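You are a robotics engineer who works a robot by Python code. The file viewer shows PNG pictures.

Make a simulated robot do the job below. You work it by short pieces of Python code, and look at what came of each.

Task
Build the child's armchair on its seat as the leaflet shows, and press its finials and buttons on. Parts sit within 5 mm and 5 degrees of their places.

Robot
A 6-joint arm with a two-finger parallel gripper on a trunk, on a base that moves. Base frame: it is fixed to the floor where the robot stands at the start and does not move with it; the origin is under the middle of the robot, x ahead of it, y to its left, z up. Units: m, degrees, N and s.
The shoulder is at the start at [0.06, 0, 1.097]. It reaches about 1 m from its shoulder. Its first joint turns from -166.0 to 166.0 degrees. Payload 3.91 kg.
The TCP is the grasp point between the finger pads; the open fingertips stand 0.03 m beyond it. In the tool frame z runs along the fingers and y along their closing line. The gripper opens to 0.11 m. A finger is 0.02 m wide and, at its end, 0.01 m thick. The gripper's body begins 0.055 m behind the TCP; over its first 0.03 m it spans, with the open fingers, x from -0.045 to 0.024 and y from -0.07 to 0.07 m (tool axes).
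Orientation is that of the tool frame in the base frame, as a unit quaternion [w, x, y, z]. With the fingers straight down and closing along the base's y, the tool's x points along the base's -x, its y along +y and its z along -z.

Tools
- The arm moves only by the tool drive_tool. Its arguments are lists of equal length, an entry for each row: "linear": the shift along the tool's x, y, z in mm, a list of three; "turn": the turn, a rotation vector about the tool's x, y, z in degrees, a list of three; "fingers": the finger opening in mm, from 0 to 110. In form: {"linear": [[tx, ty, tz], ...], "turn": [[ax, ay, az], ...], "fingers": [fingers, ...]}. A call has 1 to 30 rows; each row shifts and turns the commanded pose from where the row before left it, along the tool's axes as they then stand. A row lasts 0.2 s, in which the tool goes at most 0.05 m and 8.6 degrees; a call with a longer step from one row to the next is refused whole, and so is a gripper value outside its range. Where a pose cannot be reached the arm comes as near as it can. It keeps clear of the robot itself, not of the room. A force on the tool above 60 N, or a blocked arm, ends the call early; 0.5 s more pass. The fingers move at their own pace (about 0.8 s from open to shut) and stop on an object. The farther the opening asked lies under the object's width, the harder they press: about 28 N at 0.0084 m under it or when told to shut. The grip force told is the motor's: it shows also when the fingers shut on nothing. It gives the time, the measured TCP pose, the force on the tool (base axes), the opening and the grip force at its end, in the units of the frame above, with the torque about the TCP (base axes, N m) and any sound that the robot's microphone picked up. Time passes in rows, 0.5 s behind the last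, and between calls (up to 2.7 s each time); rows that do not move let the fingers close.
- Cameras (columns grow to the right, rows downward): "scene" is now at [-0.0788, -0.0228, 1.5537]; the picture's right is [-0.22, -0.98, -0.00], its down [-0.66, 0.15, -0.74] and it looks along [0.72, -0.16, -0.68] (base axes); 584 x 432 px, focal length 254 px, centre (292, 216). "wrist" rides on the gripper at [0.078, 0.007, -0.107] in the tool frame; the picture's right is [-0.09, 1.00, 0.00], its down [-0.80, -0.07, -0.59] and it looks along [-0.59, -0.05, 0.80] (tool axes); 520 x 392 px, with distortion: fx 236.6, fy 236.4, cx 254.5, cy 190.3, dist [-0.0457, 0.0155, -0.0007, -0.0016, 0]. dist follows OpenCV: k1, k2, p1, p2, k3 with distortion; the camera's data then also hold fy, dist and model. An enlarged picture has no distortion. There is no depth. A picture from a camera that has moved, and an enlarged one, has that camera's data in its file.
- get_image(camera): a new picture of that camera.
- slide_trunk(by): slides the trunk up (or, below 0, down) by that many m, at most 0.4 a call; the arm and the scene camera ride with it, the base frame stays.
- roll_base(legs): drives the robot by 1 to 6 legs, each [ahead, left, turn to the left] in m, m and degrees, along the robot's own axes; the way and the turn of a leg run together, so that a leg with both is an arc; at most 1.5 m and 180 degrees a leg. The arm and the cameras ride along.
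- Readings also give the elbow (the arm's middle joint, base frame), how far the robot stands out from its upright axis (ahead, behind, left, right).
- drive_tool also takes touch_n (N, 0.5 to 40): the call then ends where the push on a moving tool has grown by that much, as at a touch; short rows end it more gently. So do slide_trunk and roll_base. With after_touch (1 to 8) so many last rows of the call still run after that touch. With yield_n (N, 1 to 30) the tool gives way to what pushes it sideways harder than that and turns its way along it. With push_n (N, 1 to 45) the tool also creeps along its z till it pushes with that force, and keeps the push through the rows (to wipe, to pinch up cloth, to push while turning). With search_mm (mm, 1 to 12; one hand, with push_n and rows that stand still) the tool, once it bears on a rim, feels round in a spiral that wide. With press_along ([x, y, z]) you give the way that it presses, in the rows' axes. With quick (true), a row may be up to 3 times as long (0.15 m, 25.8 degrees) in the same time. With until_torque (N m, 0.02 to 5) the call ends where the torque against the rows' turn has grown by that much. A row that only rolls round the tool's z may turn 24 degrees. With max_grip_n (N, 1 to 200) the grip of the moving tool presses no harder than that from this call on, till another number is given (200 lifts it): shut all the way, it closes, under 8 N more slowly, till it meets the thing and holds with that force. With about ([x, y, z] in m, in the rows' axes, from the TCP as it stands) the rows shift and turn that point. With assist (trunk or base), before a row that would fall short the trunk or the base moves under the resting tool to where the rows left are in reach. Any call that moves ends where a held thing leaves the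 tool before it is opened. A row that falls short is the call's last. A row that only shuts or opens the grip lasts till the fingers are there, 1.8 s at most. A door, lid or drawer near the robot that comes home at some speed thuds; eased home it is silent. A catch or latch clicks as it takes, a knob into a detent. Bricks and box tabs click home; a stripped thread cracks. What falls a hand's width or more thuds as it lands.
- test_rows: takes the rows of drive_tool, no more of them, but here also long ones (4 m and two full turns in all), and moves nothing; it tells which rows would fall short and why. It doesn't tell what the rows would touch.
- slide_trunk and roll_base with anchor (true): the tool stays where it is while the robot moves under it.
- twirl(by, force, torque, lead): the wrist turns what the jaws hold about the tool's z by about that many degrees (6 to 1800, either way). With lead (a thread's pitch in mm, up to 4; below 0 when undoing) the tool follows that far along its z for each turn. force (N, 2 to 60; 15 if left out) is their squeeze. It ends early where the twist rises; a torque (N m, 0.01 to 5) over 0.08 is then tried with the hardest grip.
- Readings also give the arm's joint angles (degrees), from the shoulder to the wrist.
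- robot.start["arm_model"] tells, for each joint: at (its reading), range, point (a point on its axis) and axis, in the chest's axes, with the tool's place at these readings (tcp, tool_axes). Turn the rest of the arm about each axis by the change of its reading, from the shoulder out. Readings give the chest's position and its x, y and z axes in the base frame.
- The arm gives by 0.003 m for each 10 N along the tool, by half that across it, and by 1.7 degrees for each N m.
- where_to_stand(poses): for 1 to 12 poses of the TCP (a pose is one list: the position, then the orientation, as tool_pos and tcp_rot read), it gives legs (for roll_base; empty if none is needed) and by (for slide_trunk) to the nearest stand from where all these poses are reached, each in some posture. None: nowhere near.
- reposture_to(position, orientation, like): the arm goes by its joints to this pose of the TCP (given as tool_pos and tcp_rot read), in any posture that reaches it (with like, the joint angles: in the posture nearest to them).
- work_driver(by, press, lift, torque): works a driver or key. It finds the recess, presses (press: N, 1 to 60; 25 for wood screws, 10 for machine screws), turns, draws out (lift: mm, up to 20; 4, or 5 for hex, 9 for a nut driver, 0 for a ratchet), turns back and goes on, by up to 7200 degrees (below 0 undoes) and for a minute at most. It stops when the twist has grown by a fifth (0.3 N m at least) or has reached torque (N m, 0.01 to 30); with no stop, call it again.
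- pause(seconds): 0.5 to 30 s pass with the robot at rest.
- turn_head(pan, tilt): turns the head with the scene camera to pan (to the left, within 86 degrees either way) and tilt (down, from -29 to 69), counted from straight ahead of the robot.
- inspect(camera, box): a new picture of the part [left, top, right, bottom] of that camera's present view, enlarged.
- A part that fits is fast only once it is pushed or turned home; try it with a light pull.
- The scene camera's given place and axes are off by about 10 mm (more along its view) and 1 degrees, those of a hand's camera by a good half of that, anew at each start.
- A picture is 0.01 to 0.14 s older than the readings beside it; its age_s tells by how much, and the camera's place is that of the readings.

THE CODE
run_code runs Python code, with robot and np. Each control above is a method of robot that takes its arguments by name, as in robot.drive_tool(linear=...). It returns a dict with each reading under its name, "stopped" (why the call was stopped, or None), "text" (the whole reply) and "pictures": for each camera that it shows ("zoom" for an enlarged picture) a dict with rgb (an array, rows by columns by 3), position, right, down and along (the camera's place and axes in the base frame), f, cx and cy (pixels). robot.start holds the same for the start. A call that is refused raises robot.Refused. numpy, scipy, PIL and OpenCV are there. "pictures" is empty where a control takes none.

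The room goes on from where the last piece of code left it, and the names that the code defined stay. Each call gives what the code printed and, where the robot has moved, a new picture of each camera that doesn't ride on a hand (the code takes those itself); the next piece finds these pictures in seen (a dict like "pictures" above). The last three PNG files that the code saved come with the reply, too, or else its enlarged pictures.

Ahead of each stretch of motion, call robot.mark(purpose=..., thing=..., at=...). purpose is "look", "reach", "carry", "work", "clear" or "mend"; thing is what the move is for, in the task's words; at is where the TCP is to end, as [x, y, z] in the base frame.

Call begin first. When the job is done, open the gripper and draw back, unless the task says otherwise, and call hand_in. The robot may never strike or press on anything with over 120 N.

Request:
begin()

```text
The code runs in /workdir/runs/start0.
clock: 0.0
tool_pos: [0.0398, -0.4498, 1.2004]
tcp_rot: [0.0, 0.0, 1.0, 0.001]
ft_force: [-0.2, 0.0, 1.4]
wrist_torque: [0.01, -0.01, 0.02]
width: 0.1104
finger_force: 0.1
joint angles: [84.3, 19.6, 0.0, 80.4, 0.0, 80.0, -84.3]
elbow: [0.0715, -0.099, 1.5191]
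trunk travel left (down, up): [-0.512, 0.028]
robot x, y, heading: [0.0021, 0.0004, -0.0]
stands out: [0.28, 0.28, 0.28, 0.519]
chest position: [-0.0002, -0.0013, 1.0973]
chest axes: [[1.0, 0.0, 0.0005], [0.0, 1.0, 0.0013], [-0.0005, -0.0013, 1.0]]
head pan, tilt: [-12.8, 42.7]
at 0 s; pictures: scene
```

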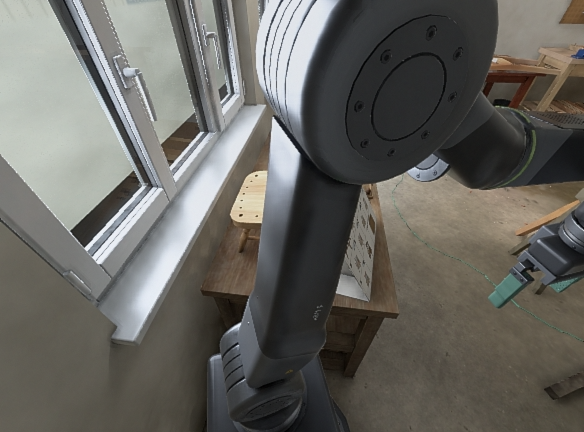

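```python
import json
def show(d,depth=0):
    for k,v in d.items():
        if k=='pictures':
            for c,p in v.items():
                print(c,{kk:(vv if kk!='rgb' else vv.shape) for kk,vv in p.items()})
        else: print(k,':',v)
show(robot.start)
r=robot.get_image(camera='wrist')
show(r)
from PIL import Image
Image.fromarray(r['pictures']['wrist']['rgb']).save('w.png')
print([m for m in dir(robot) if not m.startswith('_')])
```

```text
stopped : None
text : clock: 0.0
tool_pos: [0.0398, -0.4498, 1.2004]
tcp_rot: [0.0, 0.0, 1.0, 0.001]
ft_force: [-0.2, 0.0, 1.4]
wrist_torque: [0.01, -0.01, 0.02]
width: 0.1104
finger_force: 0.1
joint angles: [84.3, 19.6, 0.0, 80.4, 0.0, 80.0, -84.3]
elbow: [0.0715, -0.099, 1.5191]
trunk travel left (down, up): [-0.512, 0.028]
robot x, y, heading: [0.0021, 0.0004, -0.0]
stands out: [0.28, 0.28, 0.28, 0.519]
chest position: [-0.0002, -0.0013, 1.0973]
chest axes: [[1.0, 0.0, 0.0005], [0.0, 1.0, 0.0013], [-0.0005, -0.0013, 1.0]]
head pan, tilt: [-12.8, 42.7]
clock : 0.0
tool_pos : [0.0398, -0.4498, 1.2004]
tcp_rot : [0.0, 0.0, 1.0, 0.001]
ft_force : [-0.2, 0.0, 1.4]
wrist_torque : [0.01, -0.01, 0.02]
width : 0.1104
finger_force : 0.1
joint angles : [84.3, 19.6, 0.0, 80.4, 0.0, 80.0, -84.3]
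elbow : [0.0715, -0.099, 1.5191]
trunk travel left (down, up) : [-0.512, 0.028]
robot x, y, heading : [0.0021, 0.0004, -0.0]
stands out : [0.28, 0.28, 0.28, 0.519]
chest position : [-0.0002, -0.0013, 1.0973]
chest axes : [[1.0, 0.0, 0.0005], [0.0, 1.0, 0.0013], [-0.0005, -0.0013, 1.0]]
head pan, tilt : [-12.8, 42.7]
scene {'position': array([-0.0788, -0.0228,  1.5537]), 'right': array([-0.2212, -0.9752, -0.0014]), 'down': array([-0.6607,  0.1509, -0.7353]), 'along': array([ 0.7173, -0.1618, -0.6777]), 'f': 254.5, 'cx': 292.0, 'cy': 216.0, 'age_s': 0.091, 'rgb': (432, 584, 3)}
wrist {'position': array([-0.0393, -0.4414,  1.3069]), 'right': array([0.088 , 0.9961, 0.0013]), 'down': array([ 0.8006, -0.0715,  0.5948]), 'along': array([ 0.5926, -0.0514, -0.8038]), 'f': 236.6, 'cx': 254.5, 'cy': 190.3, 'fy': 236.4, 'dist': array([-0.0457,  0.0155, -0.0007, -0.0016,  0.    ]), 'model': 'radial', 'age_s': 0.07, 'rgb': (392, 520, 3)}
arm_model : {'at': [84.26, 19.57, 0.0, 80.42, 0.0, 80.0, -84.26], 'range': [[-164.0, 164.0], [-84.0, 118.0], [0.0, 0.0], [2.0, 152.0], [-164.0, 164.0], [-115.0, 115.0], [-172.0, 172.0]], 'point': [[0.0604, 0.0012, -0.1799], [0.0605, 0.0014, 0.0001], [0.0649, -0.0414, 0.1217], [0.0704, -0.0944, 0.4221], [0.0808, -0.1988, 0.353], [0.0401, -0.4452, 0.3109], [0.0401, -0.4453, 0.2409]], 'axis': [[-0.0005, -0.0013, -1.0], [0.995, 0.1, -0.0006], [0.0, 0.0, 0.0], [0.995, 0.1, -0.0006], [0.0984, -0.9801, -0.1723], [0.995, 0.1, -0.0007], [-0.0005, -0.0015, -1.0]], 'slides': [False, False, False, False, False, False, False], 'tcp': [0.04, -0.4456, 0.1059], 'tool_axes': [[-1.0, 0.0001, 0.0005], [0.0001, 1.0, -0.0015], [-0.0005, -0.0015, -1.0]]}
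stopped : None
text : taken
taken : 
wrist {'position': array([-0.0393, -0.4414,  1.3069]), 'right': array([0.088 , 0.9961, 0.0013]), 'down': array([ 0.8006, -0.0715,  0.5948]), 'along': array([ 0.5926, -0.0514, -0.8038]), 'f': 236.6, 'cx': 254.5, 'cy': 190.3, 'fy': 236.4, 'dist': array([-0.0457,  0.0155, -0.0007, -0.0016,  0.    ]), 'model': 'radial', 'age_s': 0.07, 'rgb': (392, 520, 3)}
['Refused', 'start']
at 0 s; pictures: w.png
```

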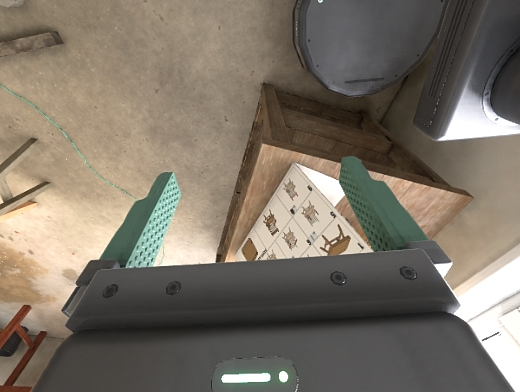

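```python
def zoom(cam,box,name=None,rot=0):
    r=robot.inspect(camera=cam,box=list(box))
    p=r['pictures']['zoom']
    if name:
        im=Image.fromarray(p['rgb'])
        if rot: im=im.rotate(rot,expand=True)
        im.save(name)
    return p
p=zoom('wrist',[230,150,380,270],'a.png',180); print({k:v for k,v in p.items() if k!='rgb'},p['rgb'].shape)
p=zoom('scene',[190,140,410,330],'b.png')
p=zoom('scene',[330,180,410,310],'c.png')
```

```text
{'position': array([-0.0393, -0.4414,  1.3069]), 'right': array([0.088 , 0.9961, 0.0013]), 'down': array([ 0.8006, -0.0715,  0.5948]), 'along': array([ 0.5926, -0.0514, -0.8038]), 'f': 757.9, 'cx': 94.4, 'cy': 130.9, 'age_s': 0.07} (392, 520, 3)
at 0 s; pictures: a.png, b.png, c.png
```

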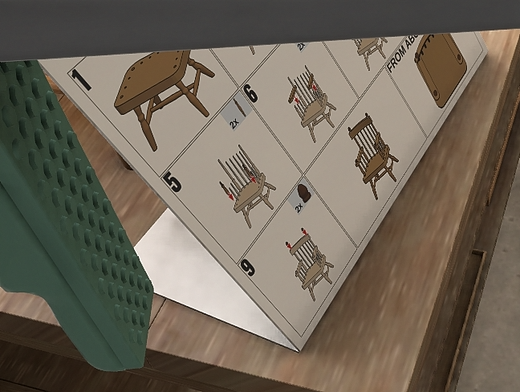

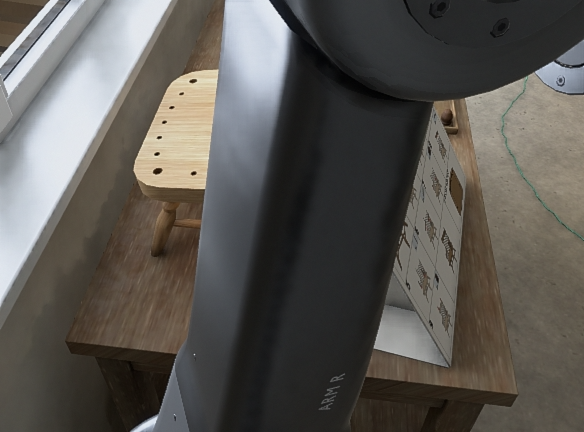

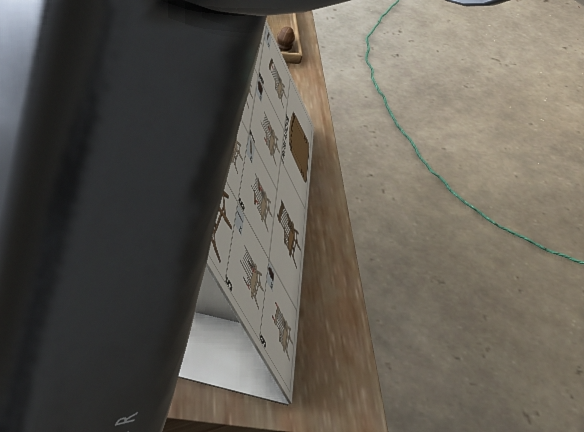

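```python
import cv2
from scipy.spatial.transform import Rotation as Rot
np.set_printoptions(precision=4,suppress=True)
def ray(p,u,v):
    fy=p.get('fy',p['f'])
    x=(u-p['cx'])/p['f']; y=(v-p['cy'])/fy
    if 'dist' in p and p['dist'] is not None:
        K=np.array([[p['f'],0,p['cx']],[0,fy,p['cy']],[0,0,1.]])
        x,y=cv2.undistortPoints(np.array([[[u,v]]],float),K,np.array(p['dist'],float))[0,0]
    d=x*np.array(p['right'])+y*np.array(p['down'])+np.array(p['along'])
    return np.array(p['position'],float),d/np.linalg.norm(d)
def proj(p,X):
    X=np.atleast_2d(np.array(X,float))-np.array(p['position'])
    c=np.stack([X@np.array(p['right']),X@np.array(p['down']),X@np.array(p['along'])],1)
    x=c[:,0]/c[:,2]; y=c[:,1]/c[:,2]
    if 'dist' in p and p['dist'] is not None:
        k1,k2,p1,p2,k3=p['dist']; r2=x*x+y*y; f=1+k1*r2+k2*r2**2+k3*r2**3
        x,y=x*f+2*p1*x*y+p2*(r2+2*x*x), y*f+p1*(r2+2*y*y)+2*p2*x*y
    o=np.stack([x*p['f']+p['cx'],y*p.get('fy',p['f'])+p['cy']],1)
    return o[0] if len(o)==1 else o
def onz(p,u,v,z):
    o,d=ray(p,u,v); return o+d*(z-o[2])/d[2]
def tri(*obs):
    A=np.zeros((3,3));b=np.zeros(3);R=[]
    for p,u,v in obs:
        o,d=ray(p,u,v);M=np.eye(3)-np.outer(d,d);A+=M;b+=M@o;R.append((o,M))
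    X=np.linalg.solve(A,b)
    return X,[round(float(np.linalg.norm(M@(X-o))),4) for o,M in R]
S0=robot.start['pictures']['scene'];W0=robot.start['pictures']['wrist']
print(tri((S0,398,314),(W0,263,143)))
print(tri((S0,201,289),(W0,473,196)))
print(tri((S0,369,301),(W0,293,163)))
```

```text
(array([ 0.2234, -0.4427,  0.7592]), [0.004, 0.004])
(array([0.4525, 0.1826, 0.7628]), [0.0077, 0.0077])
(array([ 0.2836, -0.3679,  0.7663]), [0.0036, 0.0036])
at 0 s; pictures: none, as the robot has not moved
```

```python
robot.mark(purpose='look',thing='the floor in front of the table',at=[0.04,-0.45,1.2])
r=robot.turn_head(pan=-75,tilt=45)
print(r['text'])
S1=r['pictures'].get('scene')
```

```text
clock: 1.7
tool_pos: [0.04, -0.4495, 1.2003]
tcp_rot: [0.0, 0.0, 1.0, 0.001]
ft_force: [0.1, 1.1, -0.2]
wrist_torque: [0.03, 0.0, 0.01]
width: 0.1104
finger_force: 0.1
joint angles: [84.2, 19.6, 0.0, 80.4, 0.0, 80.0, -84.2]
elbow: [0.0715, -0.099, 1.5191]
trunk travel left (down, up): [-0.512, 0.028]
robot x, y, heading: [0.0021, 0.0004, -0.0]
stands out: [0.28, 0.28, 0.28, 0.519]
chest position: [-0.0002, -0.0013, 1.0973]
chest axes: [[1.0, 0.0, 0.0005], [0.0, 1.0, 0.0013], [-0.0005, -0.0013, 1.0]]
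head pan, tilt: [-75.0, 45.0]
at 2 s; pictures: scene
```

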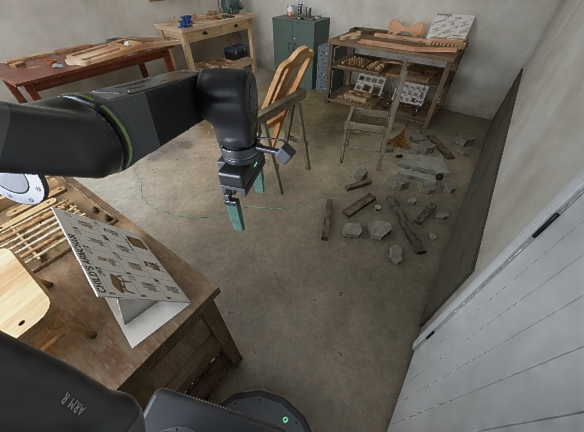

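```python
S1=seen['scene']
print({k:v for k,v in S1.items() if k!='rgb'})
for n,(u,v) in dict(wall1=(413,349),wall2=(388,431),board=(420,322),board2=(490,125),rub1=(325,240),rub2=(352,236),rub3=(395,262),tres=(281,194),tres2=(309,169),cord1=(140,180),cord2=(160,212),cord3=(200,216),cord4=(282,208),leg=(242,360),red=(170,75)).items():
    print(n,onz(S1,u,v,0))
for n,(u,v) in dict(corner=(220,289),e1=(72,177),e2=(115,390),leaf1=(190,301)).items():
    print(n,onz(S1,u,v,0.76))
zoom('scene',[40,195,200,315],'a.png')
zoom('scene',[0,165,130,280],'b.png');
```

```text
{'position': array([-0.147 , -0.0909,  1.5498]), 'right': array([-0.966 , -0.2584, -0.0008]), 'down': array([-0.1825,  0.6843, -0.706 ]), 'along': array([ 0.183 , -0.6819, -0.7082]), 'f': 254.5, 'cx': 292.0, 'cy': 216.0, 'age_s': 0.075}
wall1 [-0.6815 -0.734   0.    ]
wall2 [-0.5455 -0.3299  0.    ]
board [-0.7326 -0.9052  0.    ]
board2 [-1.8561 -3.9201  0.    ]
rub1 [-0.0659 -1.3927  0.    ]
rub2 [-0.2669 -1.4889  0.    ]
rub3 [-0.5936 -1.3194  0.    ]
tres [ 0.429  -1.8389  0.    ]
tres2 [ 0.2611 -2.3049  0.    ]
cord1 [ 1.8564 -1.6828  0.    ]
cord2 [ 1.381  -1.3336  0.    ]
cord3 [ 1.0181 -1.3793  0.    ]
cord4 [ 0.3652 -1.6572 -0.    ]
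leg [ 0.2302 -0.4323  0.    ]
red [ 3.5097 -4.6773  0.    ]
corner [ 0.2034 -0.4487  0.76  ]
e1 [ 1.2315 -0.8334  0.76  ]
e2 [ 0.3374 -0.1137  0.76  ]
leaf1 [ 0.2792 -0.3837  0.76  ]
at 2 s; pictures: a.png, b.png
```

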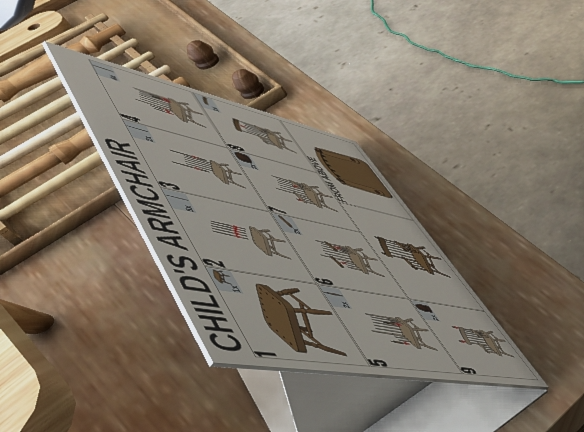

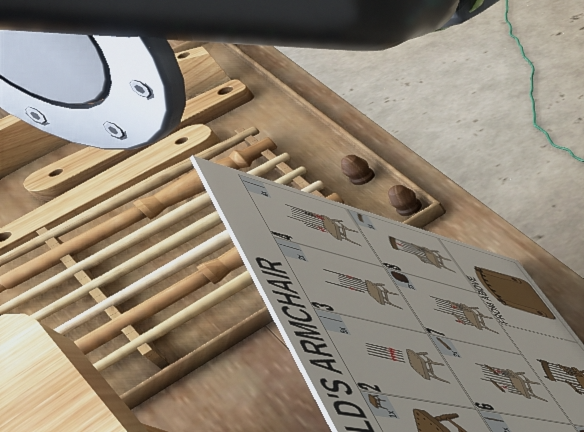

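```python
C0=np.array([0.212,-0.446]); ang=np.radians(-20.4)
eu=np.array([np.cos(ang),np.sin(ang)]); ev=np.array([-np.sin(ang),np.cos(ang)])
def uv2xy(u,v): return C0+u*eu+v*ev
def xy2uv(p): d=np.array(p[:2])-C0; return np.array([d@eu,d@ev])
def legs_to(cur,wps):
    x,y,h=cur; L=[]
    for (X,Y,H) in wps:
        th=np.radians(H-h); d=np.array([X-x,Y-y])
        k=1 if abs(th)<1e-6 else (th/2)/np.sin(th/2)
        a=-(np.radians(h)+th/2)
        b=k*np.array([np.cos(a)*d[0]-np.sin(a)*d[1],np.sin(a)*d[0]+np.cos(a)*d[1]])
        L.append([float(b[0]),float(b[1]),float(H-h)]); x,y,h=X,Y,H
    return L
wps=[(*uv2xy(-0.365,-0.15),0),(*uv2xy(-0.14,-0.38),15),(*uv2xy(0.55,-0.36),15)]
L=legs_to((0.0021,0.0004,0),wps);print(L)
robot.mark(purpose='reach',thing="the table's working side, with the seat and the parts",at=[0.76,-1.41,1.2])
r=robot.roll_base(legs=L);print(r['text'],r['stopped'])
robot.mark(purpose='look',thing='the leaflet, the seat and the parts',at=r['tool_pos'])
r=robot.turn_head(pan=58,tilt=42)
print(xy2uv(r['robot x, y, heading']))
```

```text
[[-0.18449373326281265, -0.4597635011513212, 0.0], [0.091484445961531, -0.3094332221391975, 15.0], [0.5740238024995561, -0.3834014530018772, 0.0]]
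clock: 9.8
tool_pos: [0.7537, -1.3946, 1.2009]
tcp_rot: [0.002, -0.132, 0.991, 0.001]
ft_force: [0.1, 0.3, 0.8]
wrist_torque: [-0.02, -0.03, -0.01]
width: 0.1104
finger_force: 0.0
joint angles: [84.2, 19.5, 0.0, 80.5, 0.0, 80.0, -84.2]
elbow: [0.6931, -1.0465, 1.5166]
trunk travel left (down, up): [-0.512, 0.028]
robot x, y, heading: [0.6004, -0.9727, 15.0]
stands out: [0.28, 0.28, 0.28, 0.518]
chest position: [0.5989, -0.975, 1.0967]
chest axes: [[0.965, 0.2621, 0.0009], [-0.2621, 0.965, 0.0012], [-0.0005, -0.0014, 1.0]]
head pan, tilt: [-75.0, 45.0] None
[ 0.5476 -0.3583]
at 12 s; pictures: scene
```

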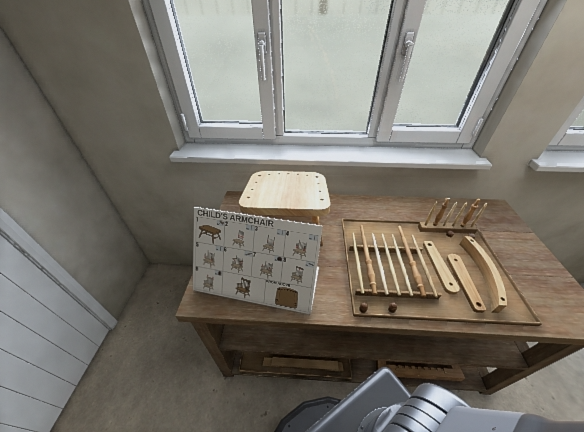

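```python
S2=seen['scene']
Z={}
Z['leaf']=zoom('scene',[180,200,335,315],'a.png')
Z['seat']=zoom('scene',[232,160,338,238],'b.png')
Z['tray']=zoom('scene',[335,185,545,335],'c.png')
```

```text
at 12 s; pictures: a.png, b.png, c.png
```

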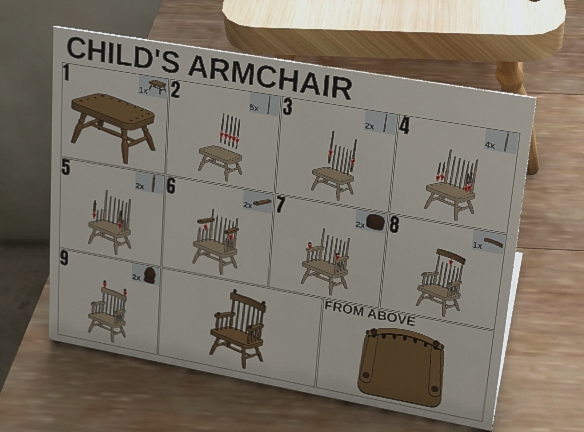

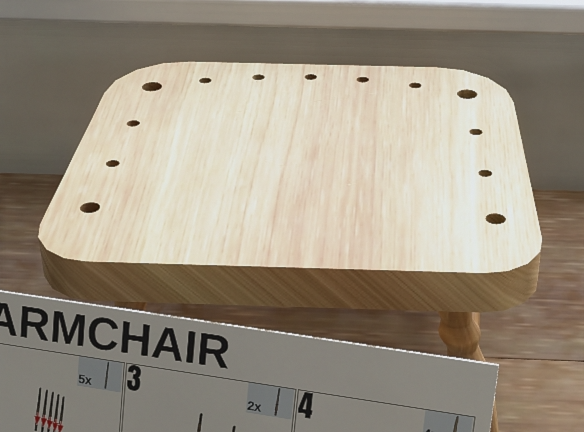

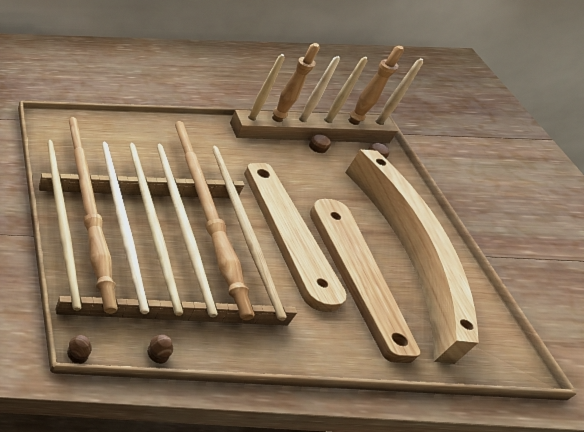

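```python
def zbig(cam,box,name,scale=2,rot=0):
    p=zoom(cam,box)
    im=Image.fromarray(p['rgb']); im=im.resize((int(im.width*scale),int(im.height*scale)),Image.BICUBIC)
    if rot: im=im.rotate(rot,expand=True)
    im.save(name); return p
zbig('scene',[222,218,282,262],'a.png')
zbig('scene',[222,244,282,288],'b.png')
zbig('scene',[265,224,325,290],'c.png');
```

```text
at 12 s; pictures: a.png, b.png, c.png
```

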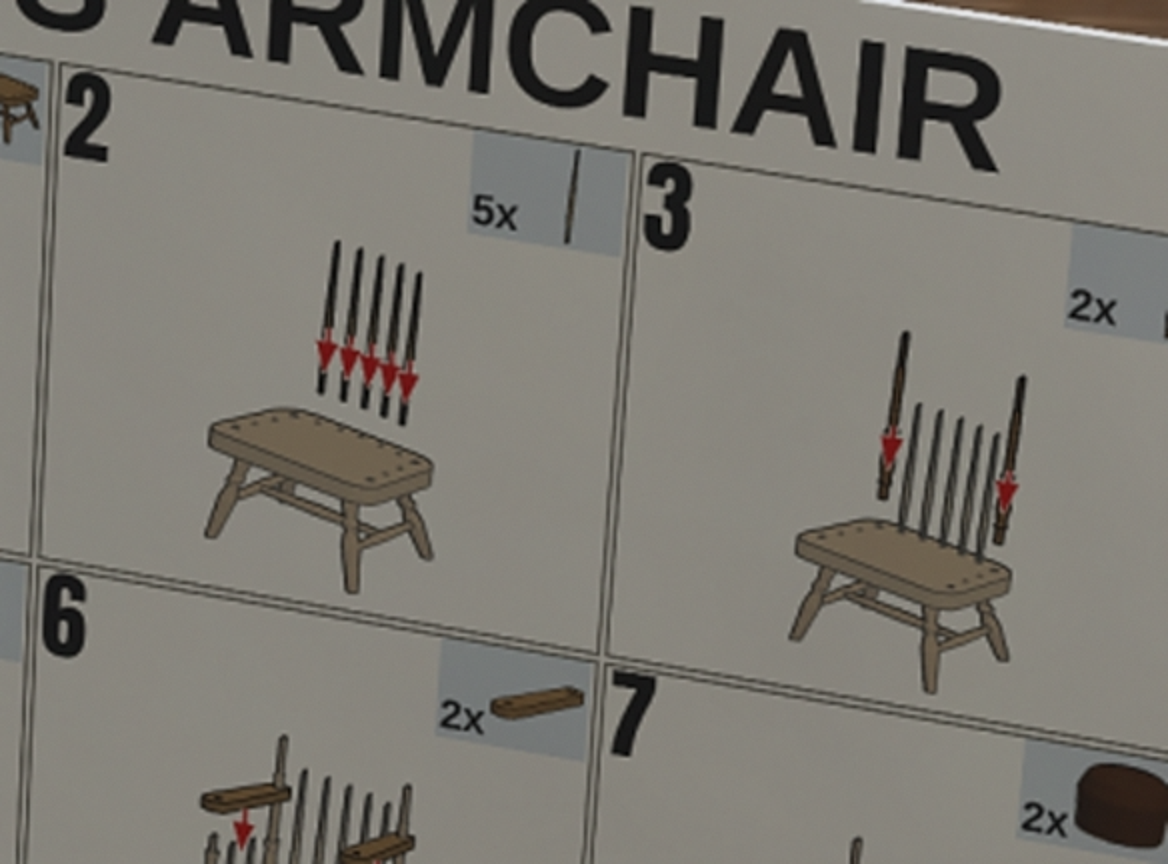

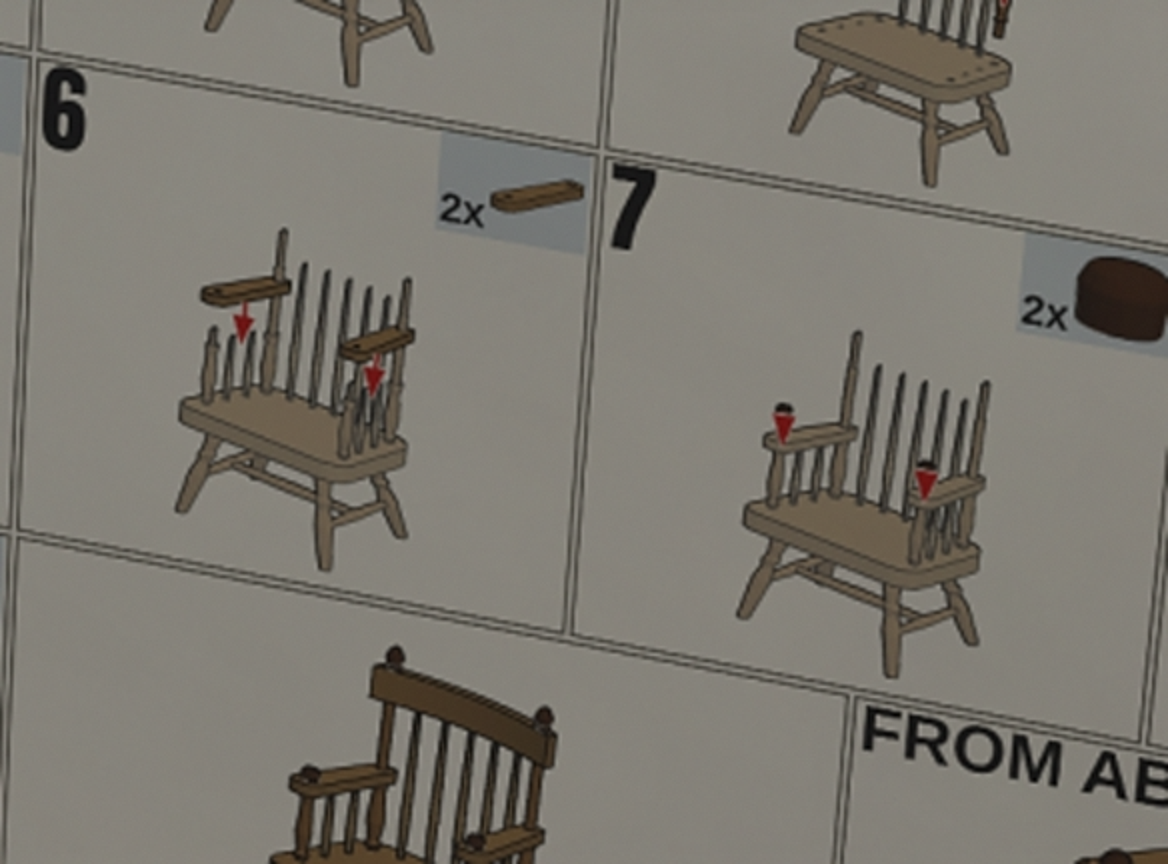

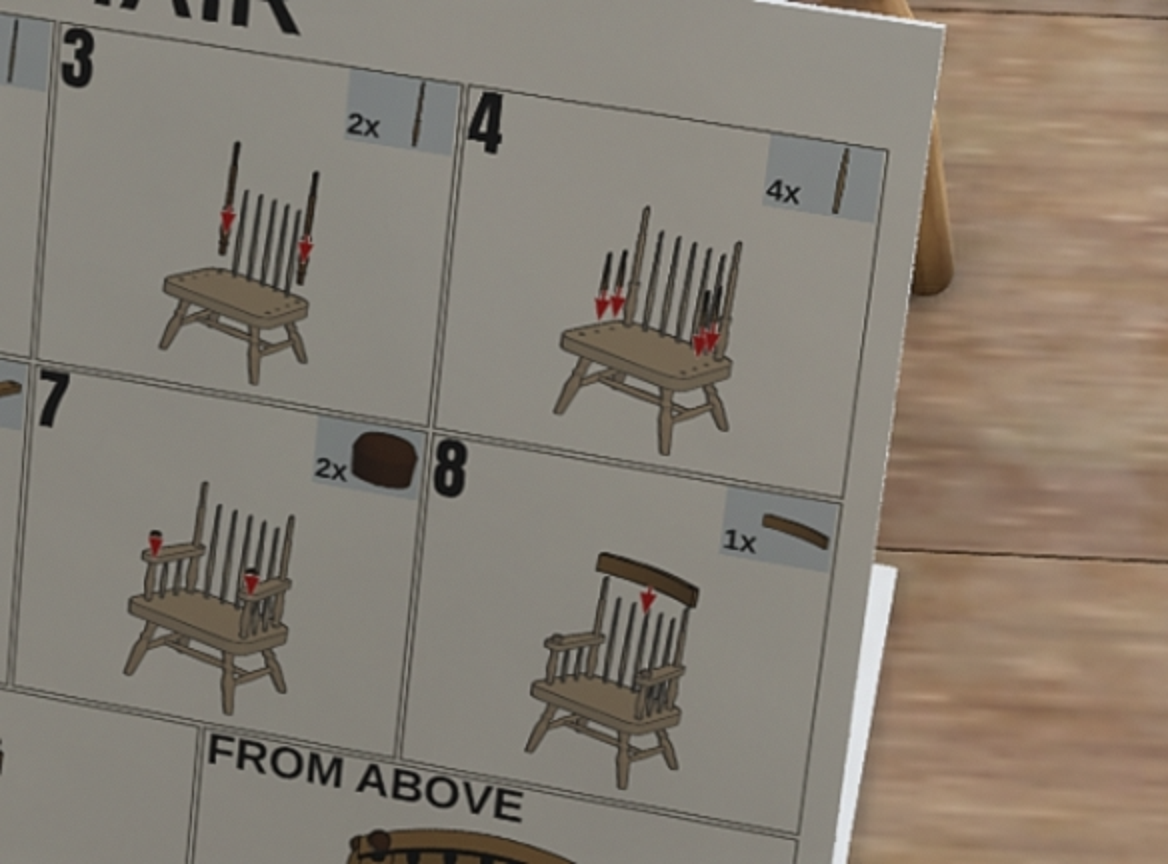

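```python
zbig('scene',[192,244,262,300],'a.png')
zbig('scene',[258,274,318,316],'b.png')
Z['rack']=zbig('scene',[410,192,500,248],'c.png');
```

```text
at 12 s; pictures: a.png, b.png, c.png
```

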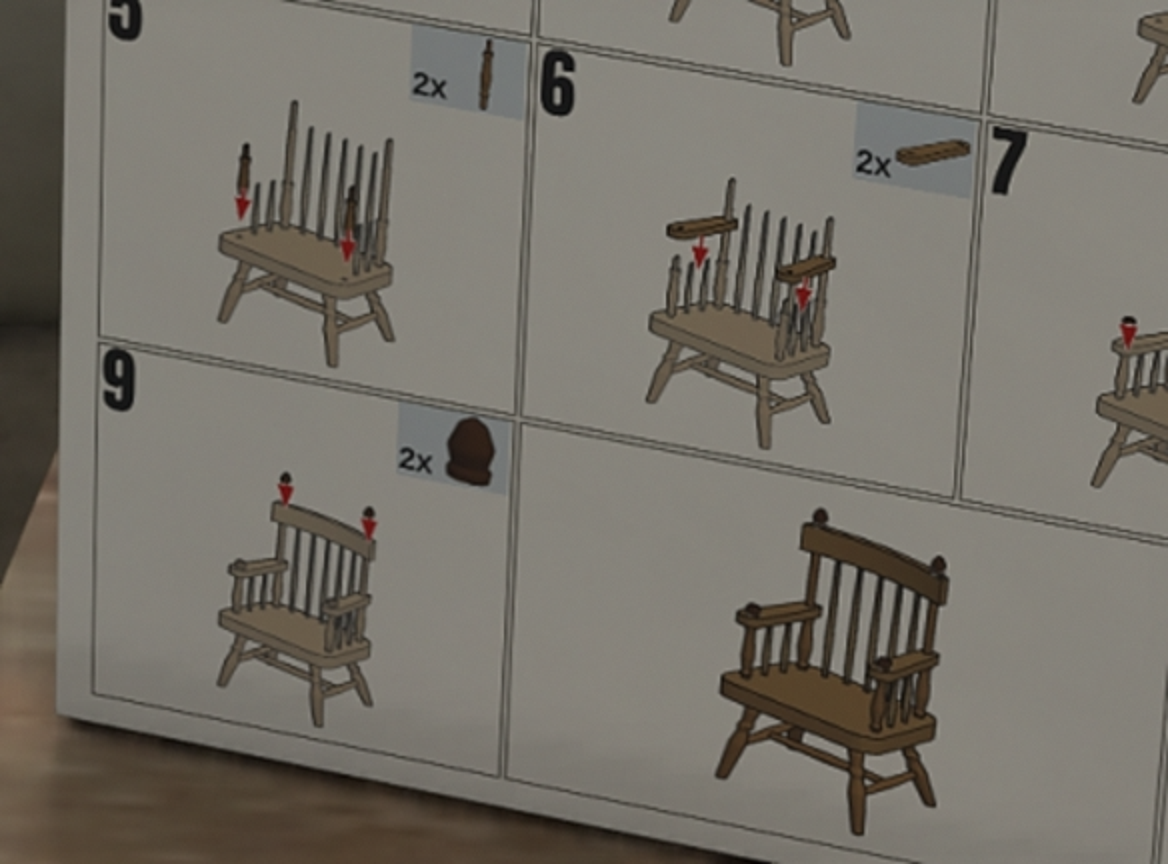

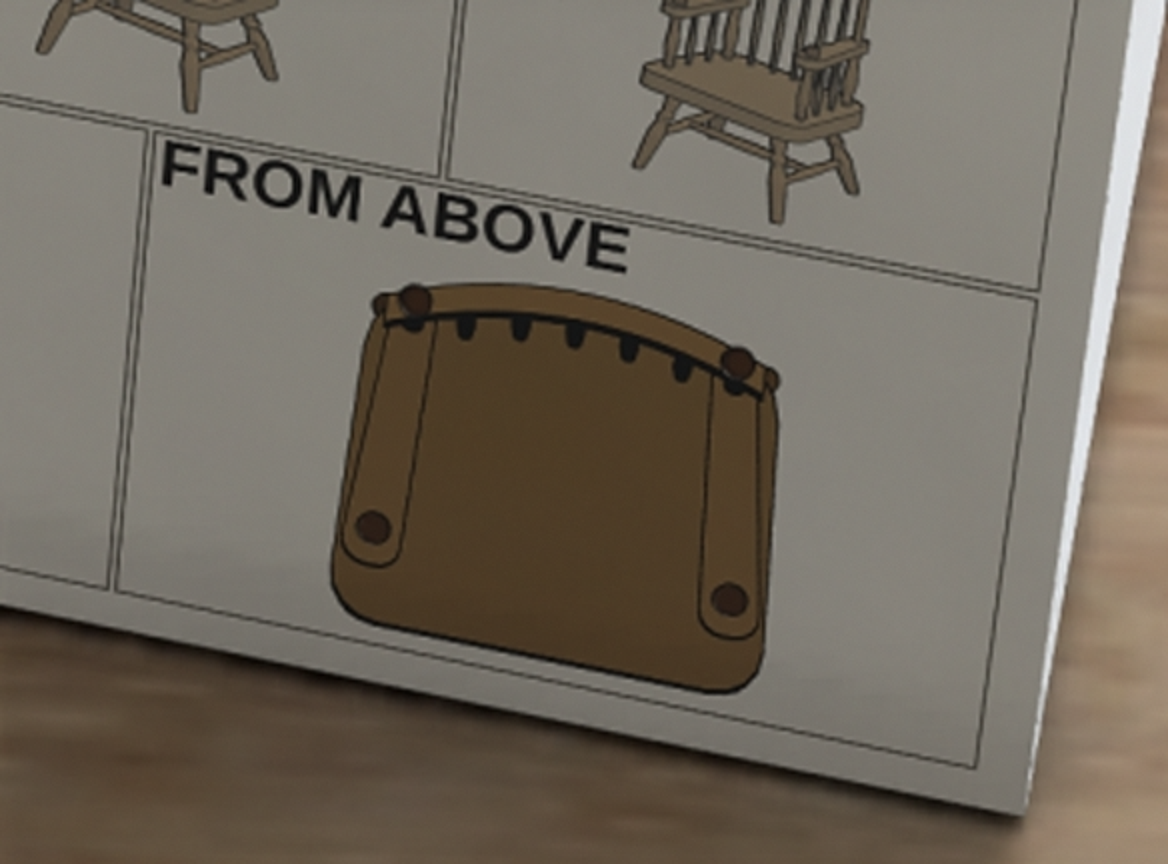

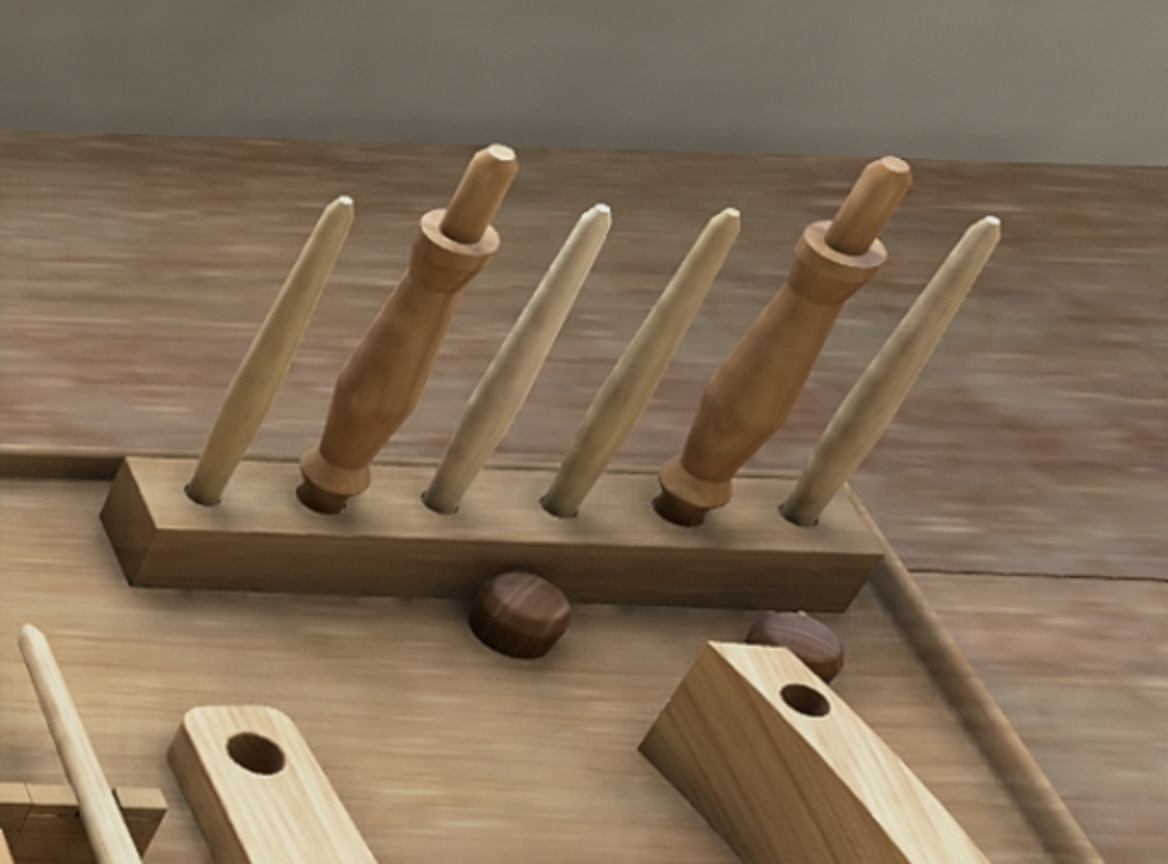

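```python
Z['near']=zbig('scene',[348,262,448,322],'a.png')
Z['far']=zbig('scene',[340,216,440,276],'b.png')
Z['arms']=zbig('scene',[415,228,525,320],'c.png')
ps=Z['seat']
hs={'PL':(152,86.5),'b1':(205.5,80),'b2':(258.5,77),'b3':(310.5,76.5),'b4':(363,79.5),'b5':(415.5,85.5),'PR':(466.5,94),'l1':(133,123),'l2':(112.5,163),'SL':(90,207.5),'r1':(475.5,132),'r2':(485,173),'SR':(495.5,218.5)}
# first view, enlarged box [190,140,410,330]
def crop_pt(box,u,v,W=584,H=432):
    cx=(box[0]+box[2])/2;cy=(box[1]+box[3])/2;s=min(W/(box[2]-box[0]),H/(box[3]-box[1]))
    return cx+(u-W/2)/s,cy+(v-H/2)/s
for k,uv in {'PL':(157,171.5),'b1':(156.5,154),'b3':(164,122),'PR':(193,81),'l1':(193.5,173)}.items():
    X,e=tri((ps,*hs[k]),(S0,*crop_pt([190,140,410,330],*uv)));print(k,X,e,xy2uv(X))
print({k:v for k,v in S2.items() if k!='rgb'})
for n,(u,v) in dict(c1=(176,316),c2=(226,191),c3=(505,202),c4=(583,343)).items():
    print(n,xy2uv(onz(S2,u,v,0.76)))
```

```text
PL [0.6006 0.0078 0.9511] [0.0009, 0.0009] [0.2061 0.5608]
b1 [0.643  0.0055 0.9506] [0.0009, 0.0009] [0.2466 0.5734]
b3 [ 0.724  -0.0133  0.9505] [0.001, 0.001] [0.3291 0.584 ]
PR [ 0.832  -0.0762  0.9533] [0.0014, 0.0014] [0.4522 0.5627]
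l1 [ 0.5761 -0.0466  0.958 ] [0.0017, 0.0017] [0.2021 0.5013]
{'position': array([ 0.463 , -0.9289,  1.555 ]), 'right': array([ 0.957 , -0.29  , -0.0003]), 'down': array([-0.1938, -0.6391, -0.7443]), 'along': array([ 0.2156,  0.7123, -0.6679]), 'f': 254.5, 'cx': 292.0, 'cy': 216.0, 'age_s': 0.089}
c1 [0.0021 0.0097]
c2 [-0.0096  0.6939]
c3 [1.4009 0.6884]
c4 [1.2566 0.0025]
at 12 s; pictures: a.png, b.png, c.png
```

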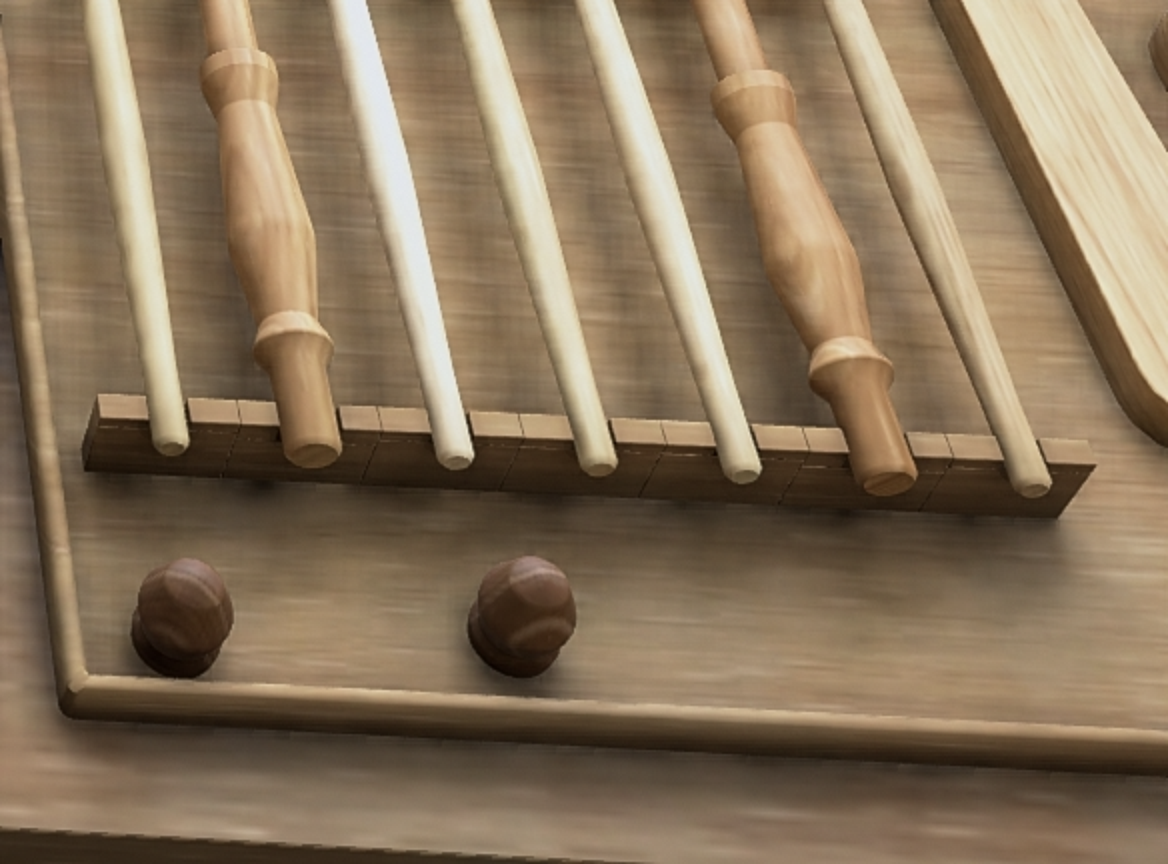

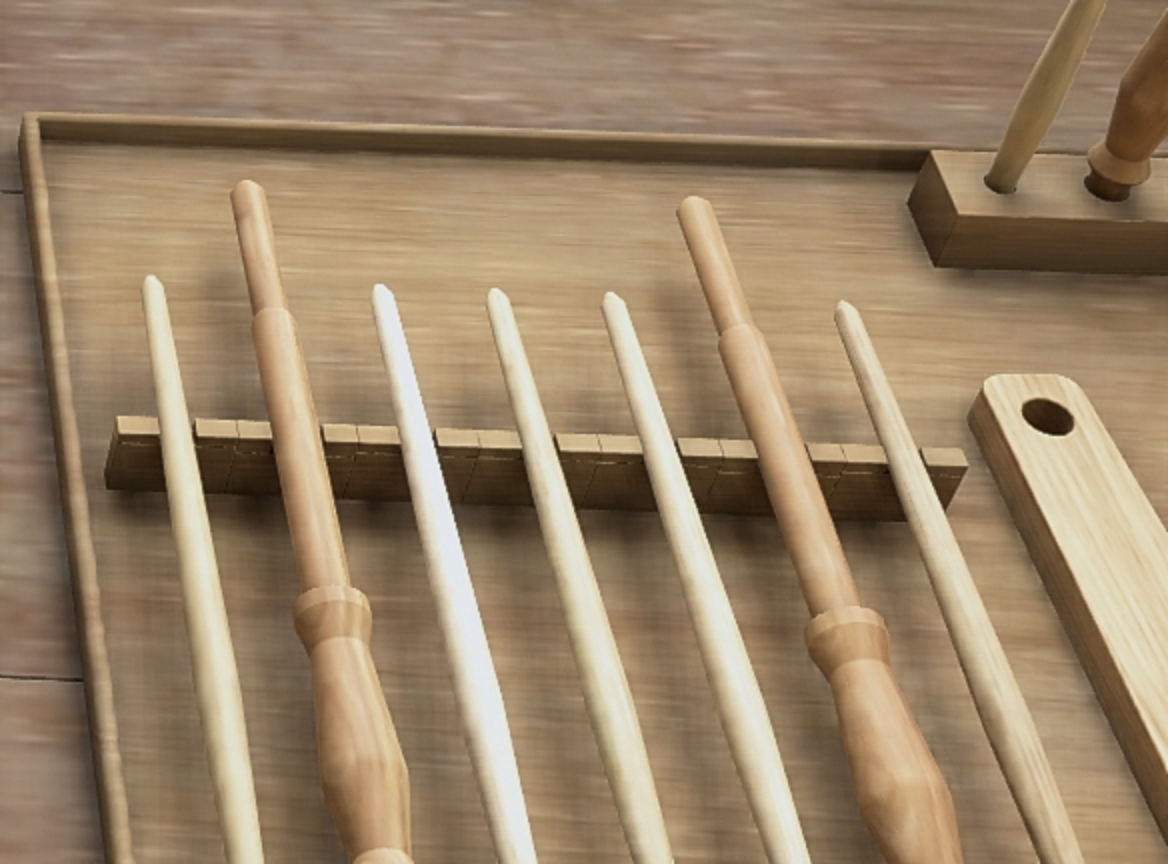

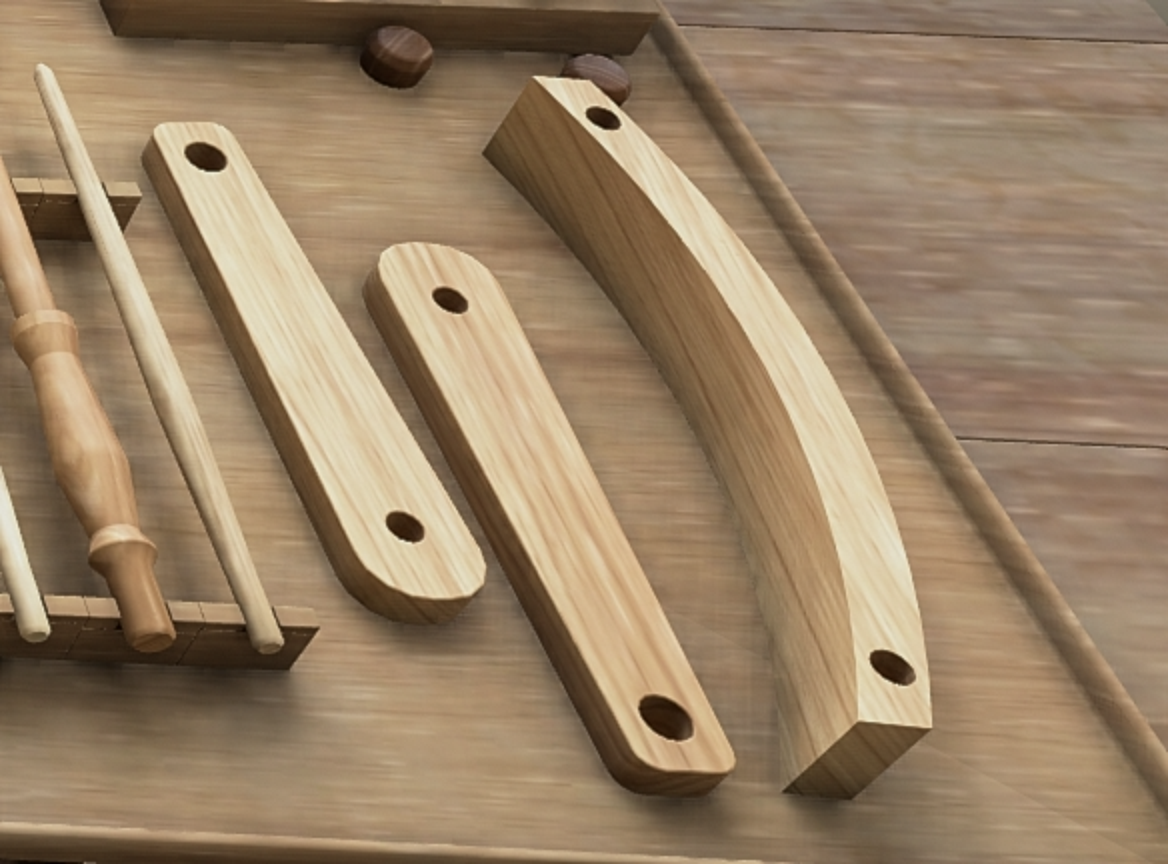

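```python
from scipy.optimize import least_squares
from scipy.spatial.transform import Slerp
from scipy.interpolate import CubicSpline, PchipInterpolator
RT=np.array([[eu[0],ev[0],0],[eu[1],ev[1],0],[0,0,1.]]); OT=np.array([*C0,0.])
def T2B(p): return np.array(p,float)@RT.T+OT
def B2T(p): return (np.array(p,float)-OT)@RT
def q2R(q): return Rot.from_quat([q[1],q[2],q[3],q[0]]).as_matrix()
def R2q(R):
    q=Rot.from_matrix(R).as_quat(); return [float(q[3]),float(q[0]),float(q[1]),float(q[2])]
def rv(v): return Rot.from_rotvec(np.radians(v)).as_matrix()
def camR(p):
    M=np.stack([p['right'],p['down'],p['along']],1).astype(float); U,_,Vt=np.linalg.svd(M); return U@Vt
# nominal mount from the start data
R0=q2R(np.array(robot.start['tcp_rot']));print(R0.T@camR(W0), R0.T@(np.array(W0['position'])-robot.start['tool_pos']))
AM=robot.start['arm_model']
def fk(q,chest):
    R=np.eye(3);t=np.zeros(3);pts=[]
    for i in range(7):
        a=np.array(AM['axis'][i]);c=np.array(AM['point'][i]);pts.append(R@c+t)
        if np.linalg.norm(a)<.5: continue
        Ri=rv(a/np.linalg.norm(a)*(q[i]-AM['at'][i])); t=R@(c-Ri@c)+t; R=R@Ri
    cp,cR=chest
    return cR@(R@np.array(AM['tcp'])+t)+cp, cR@R@np.array(AM['tool_axes']).T, np.array(pts)@cR.T+cp
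def ik(p,R,q0,chest):
    idx=[0,1,3,4,5,6]
    def f(x):
        q=np.zeros(7);q[idx]=x;pp,RR,_=fk(q,chest)
        return np.r_[(pp-p)*1000,Rot.from_matrix(R.T@RR).as_rotvec()*200]
    s=least_squares(f,np.array(q0,float)[idx]);q=np.zeros(7);q[idx]=s.x
    return q,np.linalg.norm(s.fun)
def chest_of(r): return np.array(r['chest position']),np.array(r['chest axes']).T
LAST=r
print(fk(r['joint angles'],chest_of(r))[0],r['tool_pos'])
def Rtool(pitch,yaw=0,roll=0):
    # table frame: fingers point along +v turned left by yaw, 'pitch' below level; camera on the lower/inner side
    p=np.radians(pitch); z=np.array([0,np.cos(p),-np.sin(p)]); x=np.array([0,-np.sin(p),-np.cos(p)])
    return rv([0,0,yaw])@np.stack([x,np.cross(z,x),z],1)@rv([0,0,roll])
def big(p,u,v,z,s=2): return B2T(onz(p,(u+.5)/s-.5,(v+.5)/s-.5,z))
near=[(172,447),(313,455),(456,460),(598,467),(743,474),(889,482),(1033,488)]
far=[(151,277),(247,183),(381,286),(497,290),(613,294),(694,199),(844,303)]
for a,b in zip(near,far):
    A=big(Z['near'],*a,0.795);B=big(Z['far'],*b,0.795);print(A,B,np.linalg.norm(A-B))
for k,uv in hs.items(): print(k,B2T(onz(Z['seat'],*uv,0.951)))
for uv in [(204,493),(323,497),(440,502),(560,507),(679,512),(798,515)]: print('rack',big(Z['rack'],*uv,0.795))
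for uv,z in [((206,156),.785),((405,526),.785),((450,299),.785),((666,717),.785),((603,118),.815),((892,667),.815)]: print('hole',big(Z['arms'],*uv,z))
```

```text
[[-0.088  -0.8007 -0.5926]
 [ 0.9961 -0.0703 -0.053 ]
 [ 0.0007 -0.595   0.8037]] [ 0.0791  0.0086 -0.1065]
[ 0.7552 -1.3946  1.2019] [0.7547, -1.395, 1.2016]
[0.6105 0.1091 0.795 ] [0.6106 0.3918 0.795 ] 0.28273834703461453
[0.6503 0.1089 0.795 ] [0.6515 0.4428 0.795 ] 0.3338201941368436
[0.6907 0.1098 0.795 ] [0.6917 0.3923 0.795 ] 0.2824675534316419
[0.7305 0.1101 0.795 ] [0.7324 0.3928 0.795 ] 0.28276981935849493
[0.771  0.1104 0.795 ] [0.7731 0.3934 0.795 ] 0.28301524697199953
[0.8116 0.1103 0.795 ] [0.8139 0.4443 0.795 ] 0.33394653531394614
[0.8516 0.1109 0.795 ] [0.8535 0.3939 0.795 ] 0.28298234392847466
PL [0.2058 0.5595 0.951 ]
b1 [0.2465 0.5713 0.951 ]
b2 [0.2878 0.5782 0.951 ]
b3 [0.3288 0.5815 0.951 ]
b4 [0.3705 0.5797 0.951 ]
b5 [0.412  0.5736 0.951 ]
PR [0.4518 0.5639 0.951 ]
l1 [0.1993 0.5087 0.951 ]
l2 [0.193  0.4568 0.951 ]
SL [0.1866 0.4034 0.951 ]
r1 [0.458  0.5127 0.951 ]
r2 [0.4641 0.4612 0.951 ]
SR [0.4703 0.4084 0.951 ]
rack [0.929  0.4597 0.795 ]
rack [0.9677 0.4601 0.795 ]
rack [1.0055 0.4601 0.795 ]
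rack [1.0442 0.4601 0.795 ]
rack [1.0823 0.4601 0.795 ]
rack [1.1208 0.461  0.795 ]
hole [0.9141 0.3535 0.785 ]
hole [0.9257 0.1709 0.785 ]
hole [0.9865 0.2808 0.785 ]
hole [0.9855 0.0978 0.785 ]
hole [1.0672 0.3574 0.815 ]
hole [1.0483 0.1034 0.815 ]
at 12 s; pictures: none, as the robot has not moved
```

```python
import time
def mosaic(cam,scale=3,box=None):
    W,H=(520,392) if cam=='wrist' else (584,432)
    if box is None: box=[0,0,W,H]
    tw,th=W/scale,H/scale
    nx=max(1,int(np.ceil((box[2]-box[0]-1e-6)/(tw*0.9)-0.11)));ny=max(1,int(np.ceil((box[3]-box[1]-1e-6)/(th*0.9)-0.11)))
    xs=np.linspace(box[0],box[2]-tw,nx) if nx>1 else [np.clip((box[0]+box[2]-tw)/2,0,W-tw)]
    ys=np.linspace(box[1],box[3]-th,ny) if ny>1 else [np.clip((box[1]+box[3]-th)/2,0,H-th)]
    tiles=[zoom(cam,[float(x),float(y),float(x+tw),float(y+th)]) for y in ys for x in xs]
    f=(236.6 if cam=='wrist' else 254.5)*scale
    x0=min(-t['cx']/t['f'] for t in tiles);x1=max((W-t['cx'])/t['f'] for t in tiles)
    y0=min(-t['cy']/t['f'] for t in tiles);y1=max((H-t['cy'])/t['f'] for t in tiles)
    w,h=int((x1-x0)*f),int((y1-y0)*f);cx,cy=-x0*f,-y0*f
    acc=np.zeros((h,w,3),np.float32);ws=np.zeros((h,w),np.float32)
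    wy=np.minimum(np.arange(H)+.5,H-.5-np.arange(H));wx=np.minimum(np.arange(W)+.5,W-.5-np.arange(W))
    wt=np.clip(np.minimum.outer(wy,wx)-1,0,25).astype(np.float32)**2
    for t in tiles:
        s=f/t['f']
        # cx,cy are counted from the picture's corner (pixel centres at +0.5)
        M=np.array([[s,0,cx-.5-s*(t['cx']-.5)],[0,s,cy-.5-s*(t['cy']-.5)]])
        a=cv2.warpAffine(t['rgb'].astype(np.float32),M,(w,h),flags=cv2.INTER_CUBIC,borderMode=cv2.BORDER_REPLICATE);b=cv2.warpAffine(wt,M,(w,h))
        acc+=a*b[...,None];ws+=b
    t=tiles[0]
    return dict(rgb=np.clip(acc/np.maximum(ws,1e-6)[...,None],0,255).astype(np.uint8),position=t['position'],right=t['right'],down=t['down'],along=t['along'],f=f,cx=cx-.5,cy=cy-.5,cam=cam)
def save(p,name,rot=0,crop=None,scale=1):
    im=Image.fromarray(p['rgb'] if isinstance(p,dict) else p)
    if crop is not None: im=im.crop([int(c) for c in crop])
    if scale!=1: im=im.resize((int(im.width*scale),int(im.height*scale)),Image.BICUBIC)
    if rot: im=im.rotate(rot,expand=True)
    im.save(name)
t0=time.time();SM0=mosaic('scene',4,[170,150,560,340]);print(time.time()-t0,SM0['rgb'].shape);save(SM0,'a.png')
def chest_at(u,v,head,z=1.0967): return np.array([*uv2xy(u,v),z]),rv([0,0,head])
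ch=chest_at(0.52,-0.31,15)
q0=[-30,40,0,60,0,60,0]
for n,p,R in [('A',[0.88,0.02,1.08],Rtool(95,-35)),('pick1',[0.852,0.19,0.8],Rtool(130)),('pick5',[0.61,0.19,0.8],Rtool(130)),('b1',[0.2465,0.571,1.05],Rtool(40,18)),('b1',[0.2465,0.571,1.05],Rtool(40,8)),('b3',[0.33,0.58,1.05],Rtool(40,10)),('b5',[0.412,0.573,1.01],Rtool(40,8)),('PL',[0.206,0.56,1.07],Rtool(40,20)),('rack',[1.12,0.46,0.9],Rtool(40,-35))]:
    print(n,*ik(T2B(p),RT@R,q0,ch))
```

```text
2.228518009185791 (759, 1559, 3)
A [-16.7731  26.9448   0.      92.0933  -0.2     65.9084  -2.7442] 8.867546899579088e-13
pick1 [-34.6875  79.3555   0.      52.7043 -12.6374  86.2339 -14.6979] 1.536534570698594e-10
pick5 [-56.8837  73.7829   0.      65.6679   1.5023  80.4536   1.4852] 3.1981273856389436e-13
b1 [-80.9591  72.3477   0.      26.6496 -12.2181  31.8112  15.8075] 6.408811649481323e-13
b1 [-82.5485  73.6766   0.      26.4186 -27.3637  34.6884  36.1689] 2.5906056505278825e-10
b3 [-76.2494  69.3112   0.      34.3244 -19.1201  28.2062  24.528 ] 1.1062553032251718e-10
b5 [-70.6333  67.8032   0.      44.4716 -19.2927  18.9171  23.5027] 6.112010506047121e-13
PL [-83.6884  72.4681   0.      23.1241 -12.1125  35.293   15.7886] 9.549589234365755e-11
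rack [-22.176   86.0149   0.      20.3576  -4.8258  23.679    6.1205] 6.846921095463862e-13
at 12 s; pictures: a.png
```

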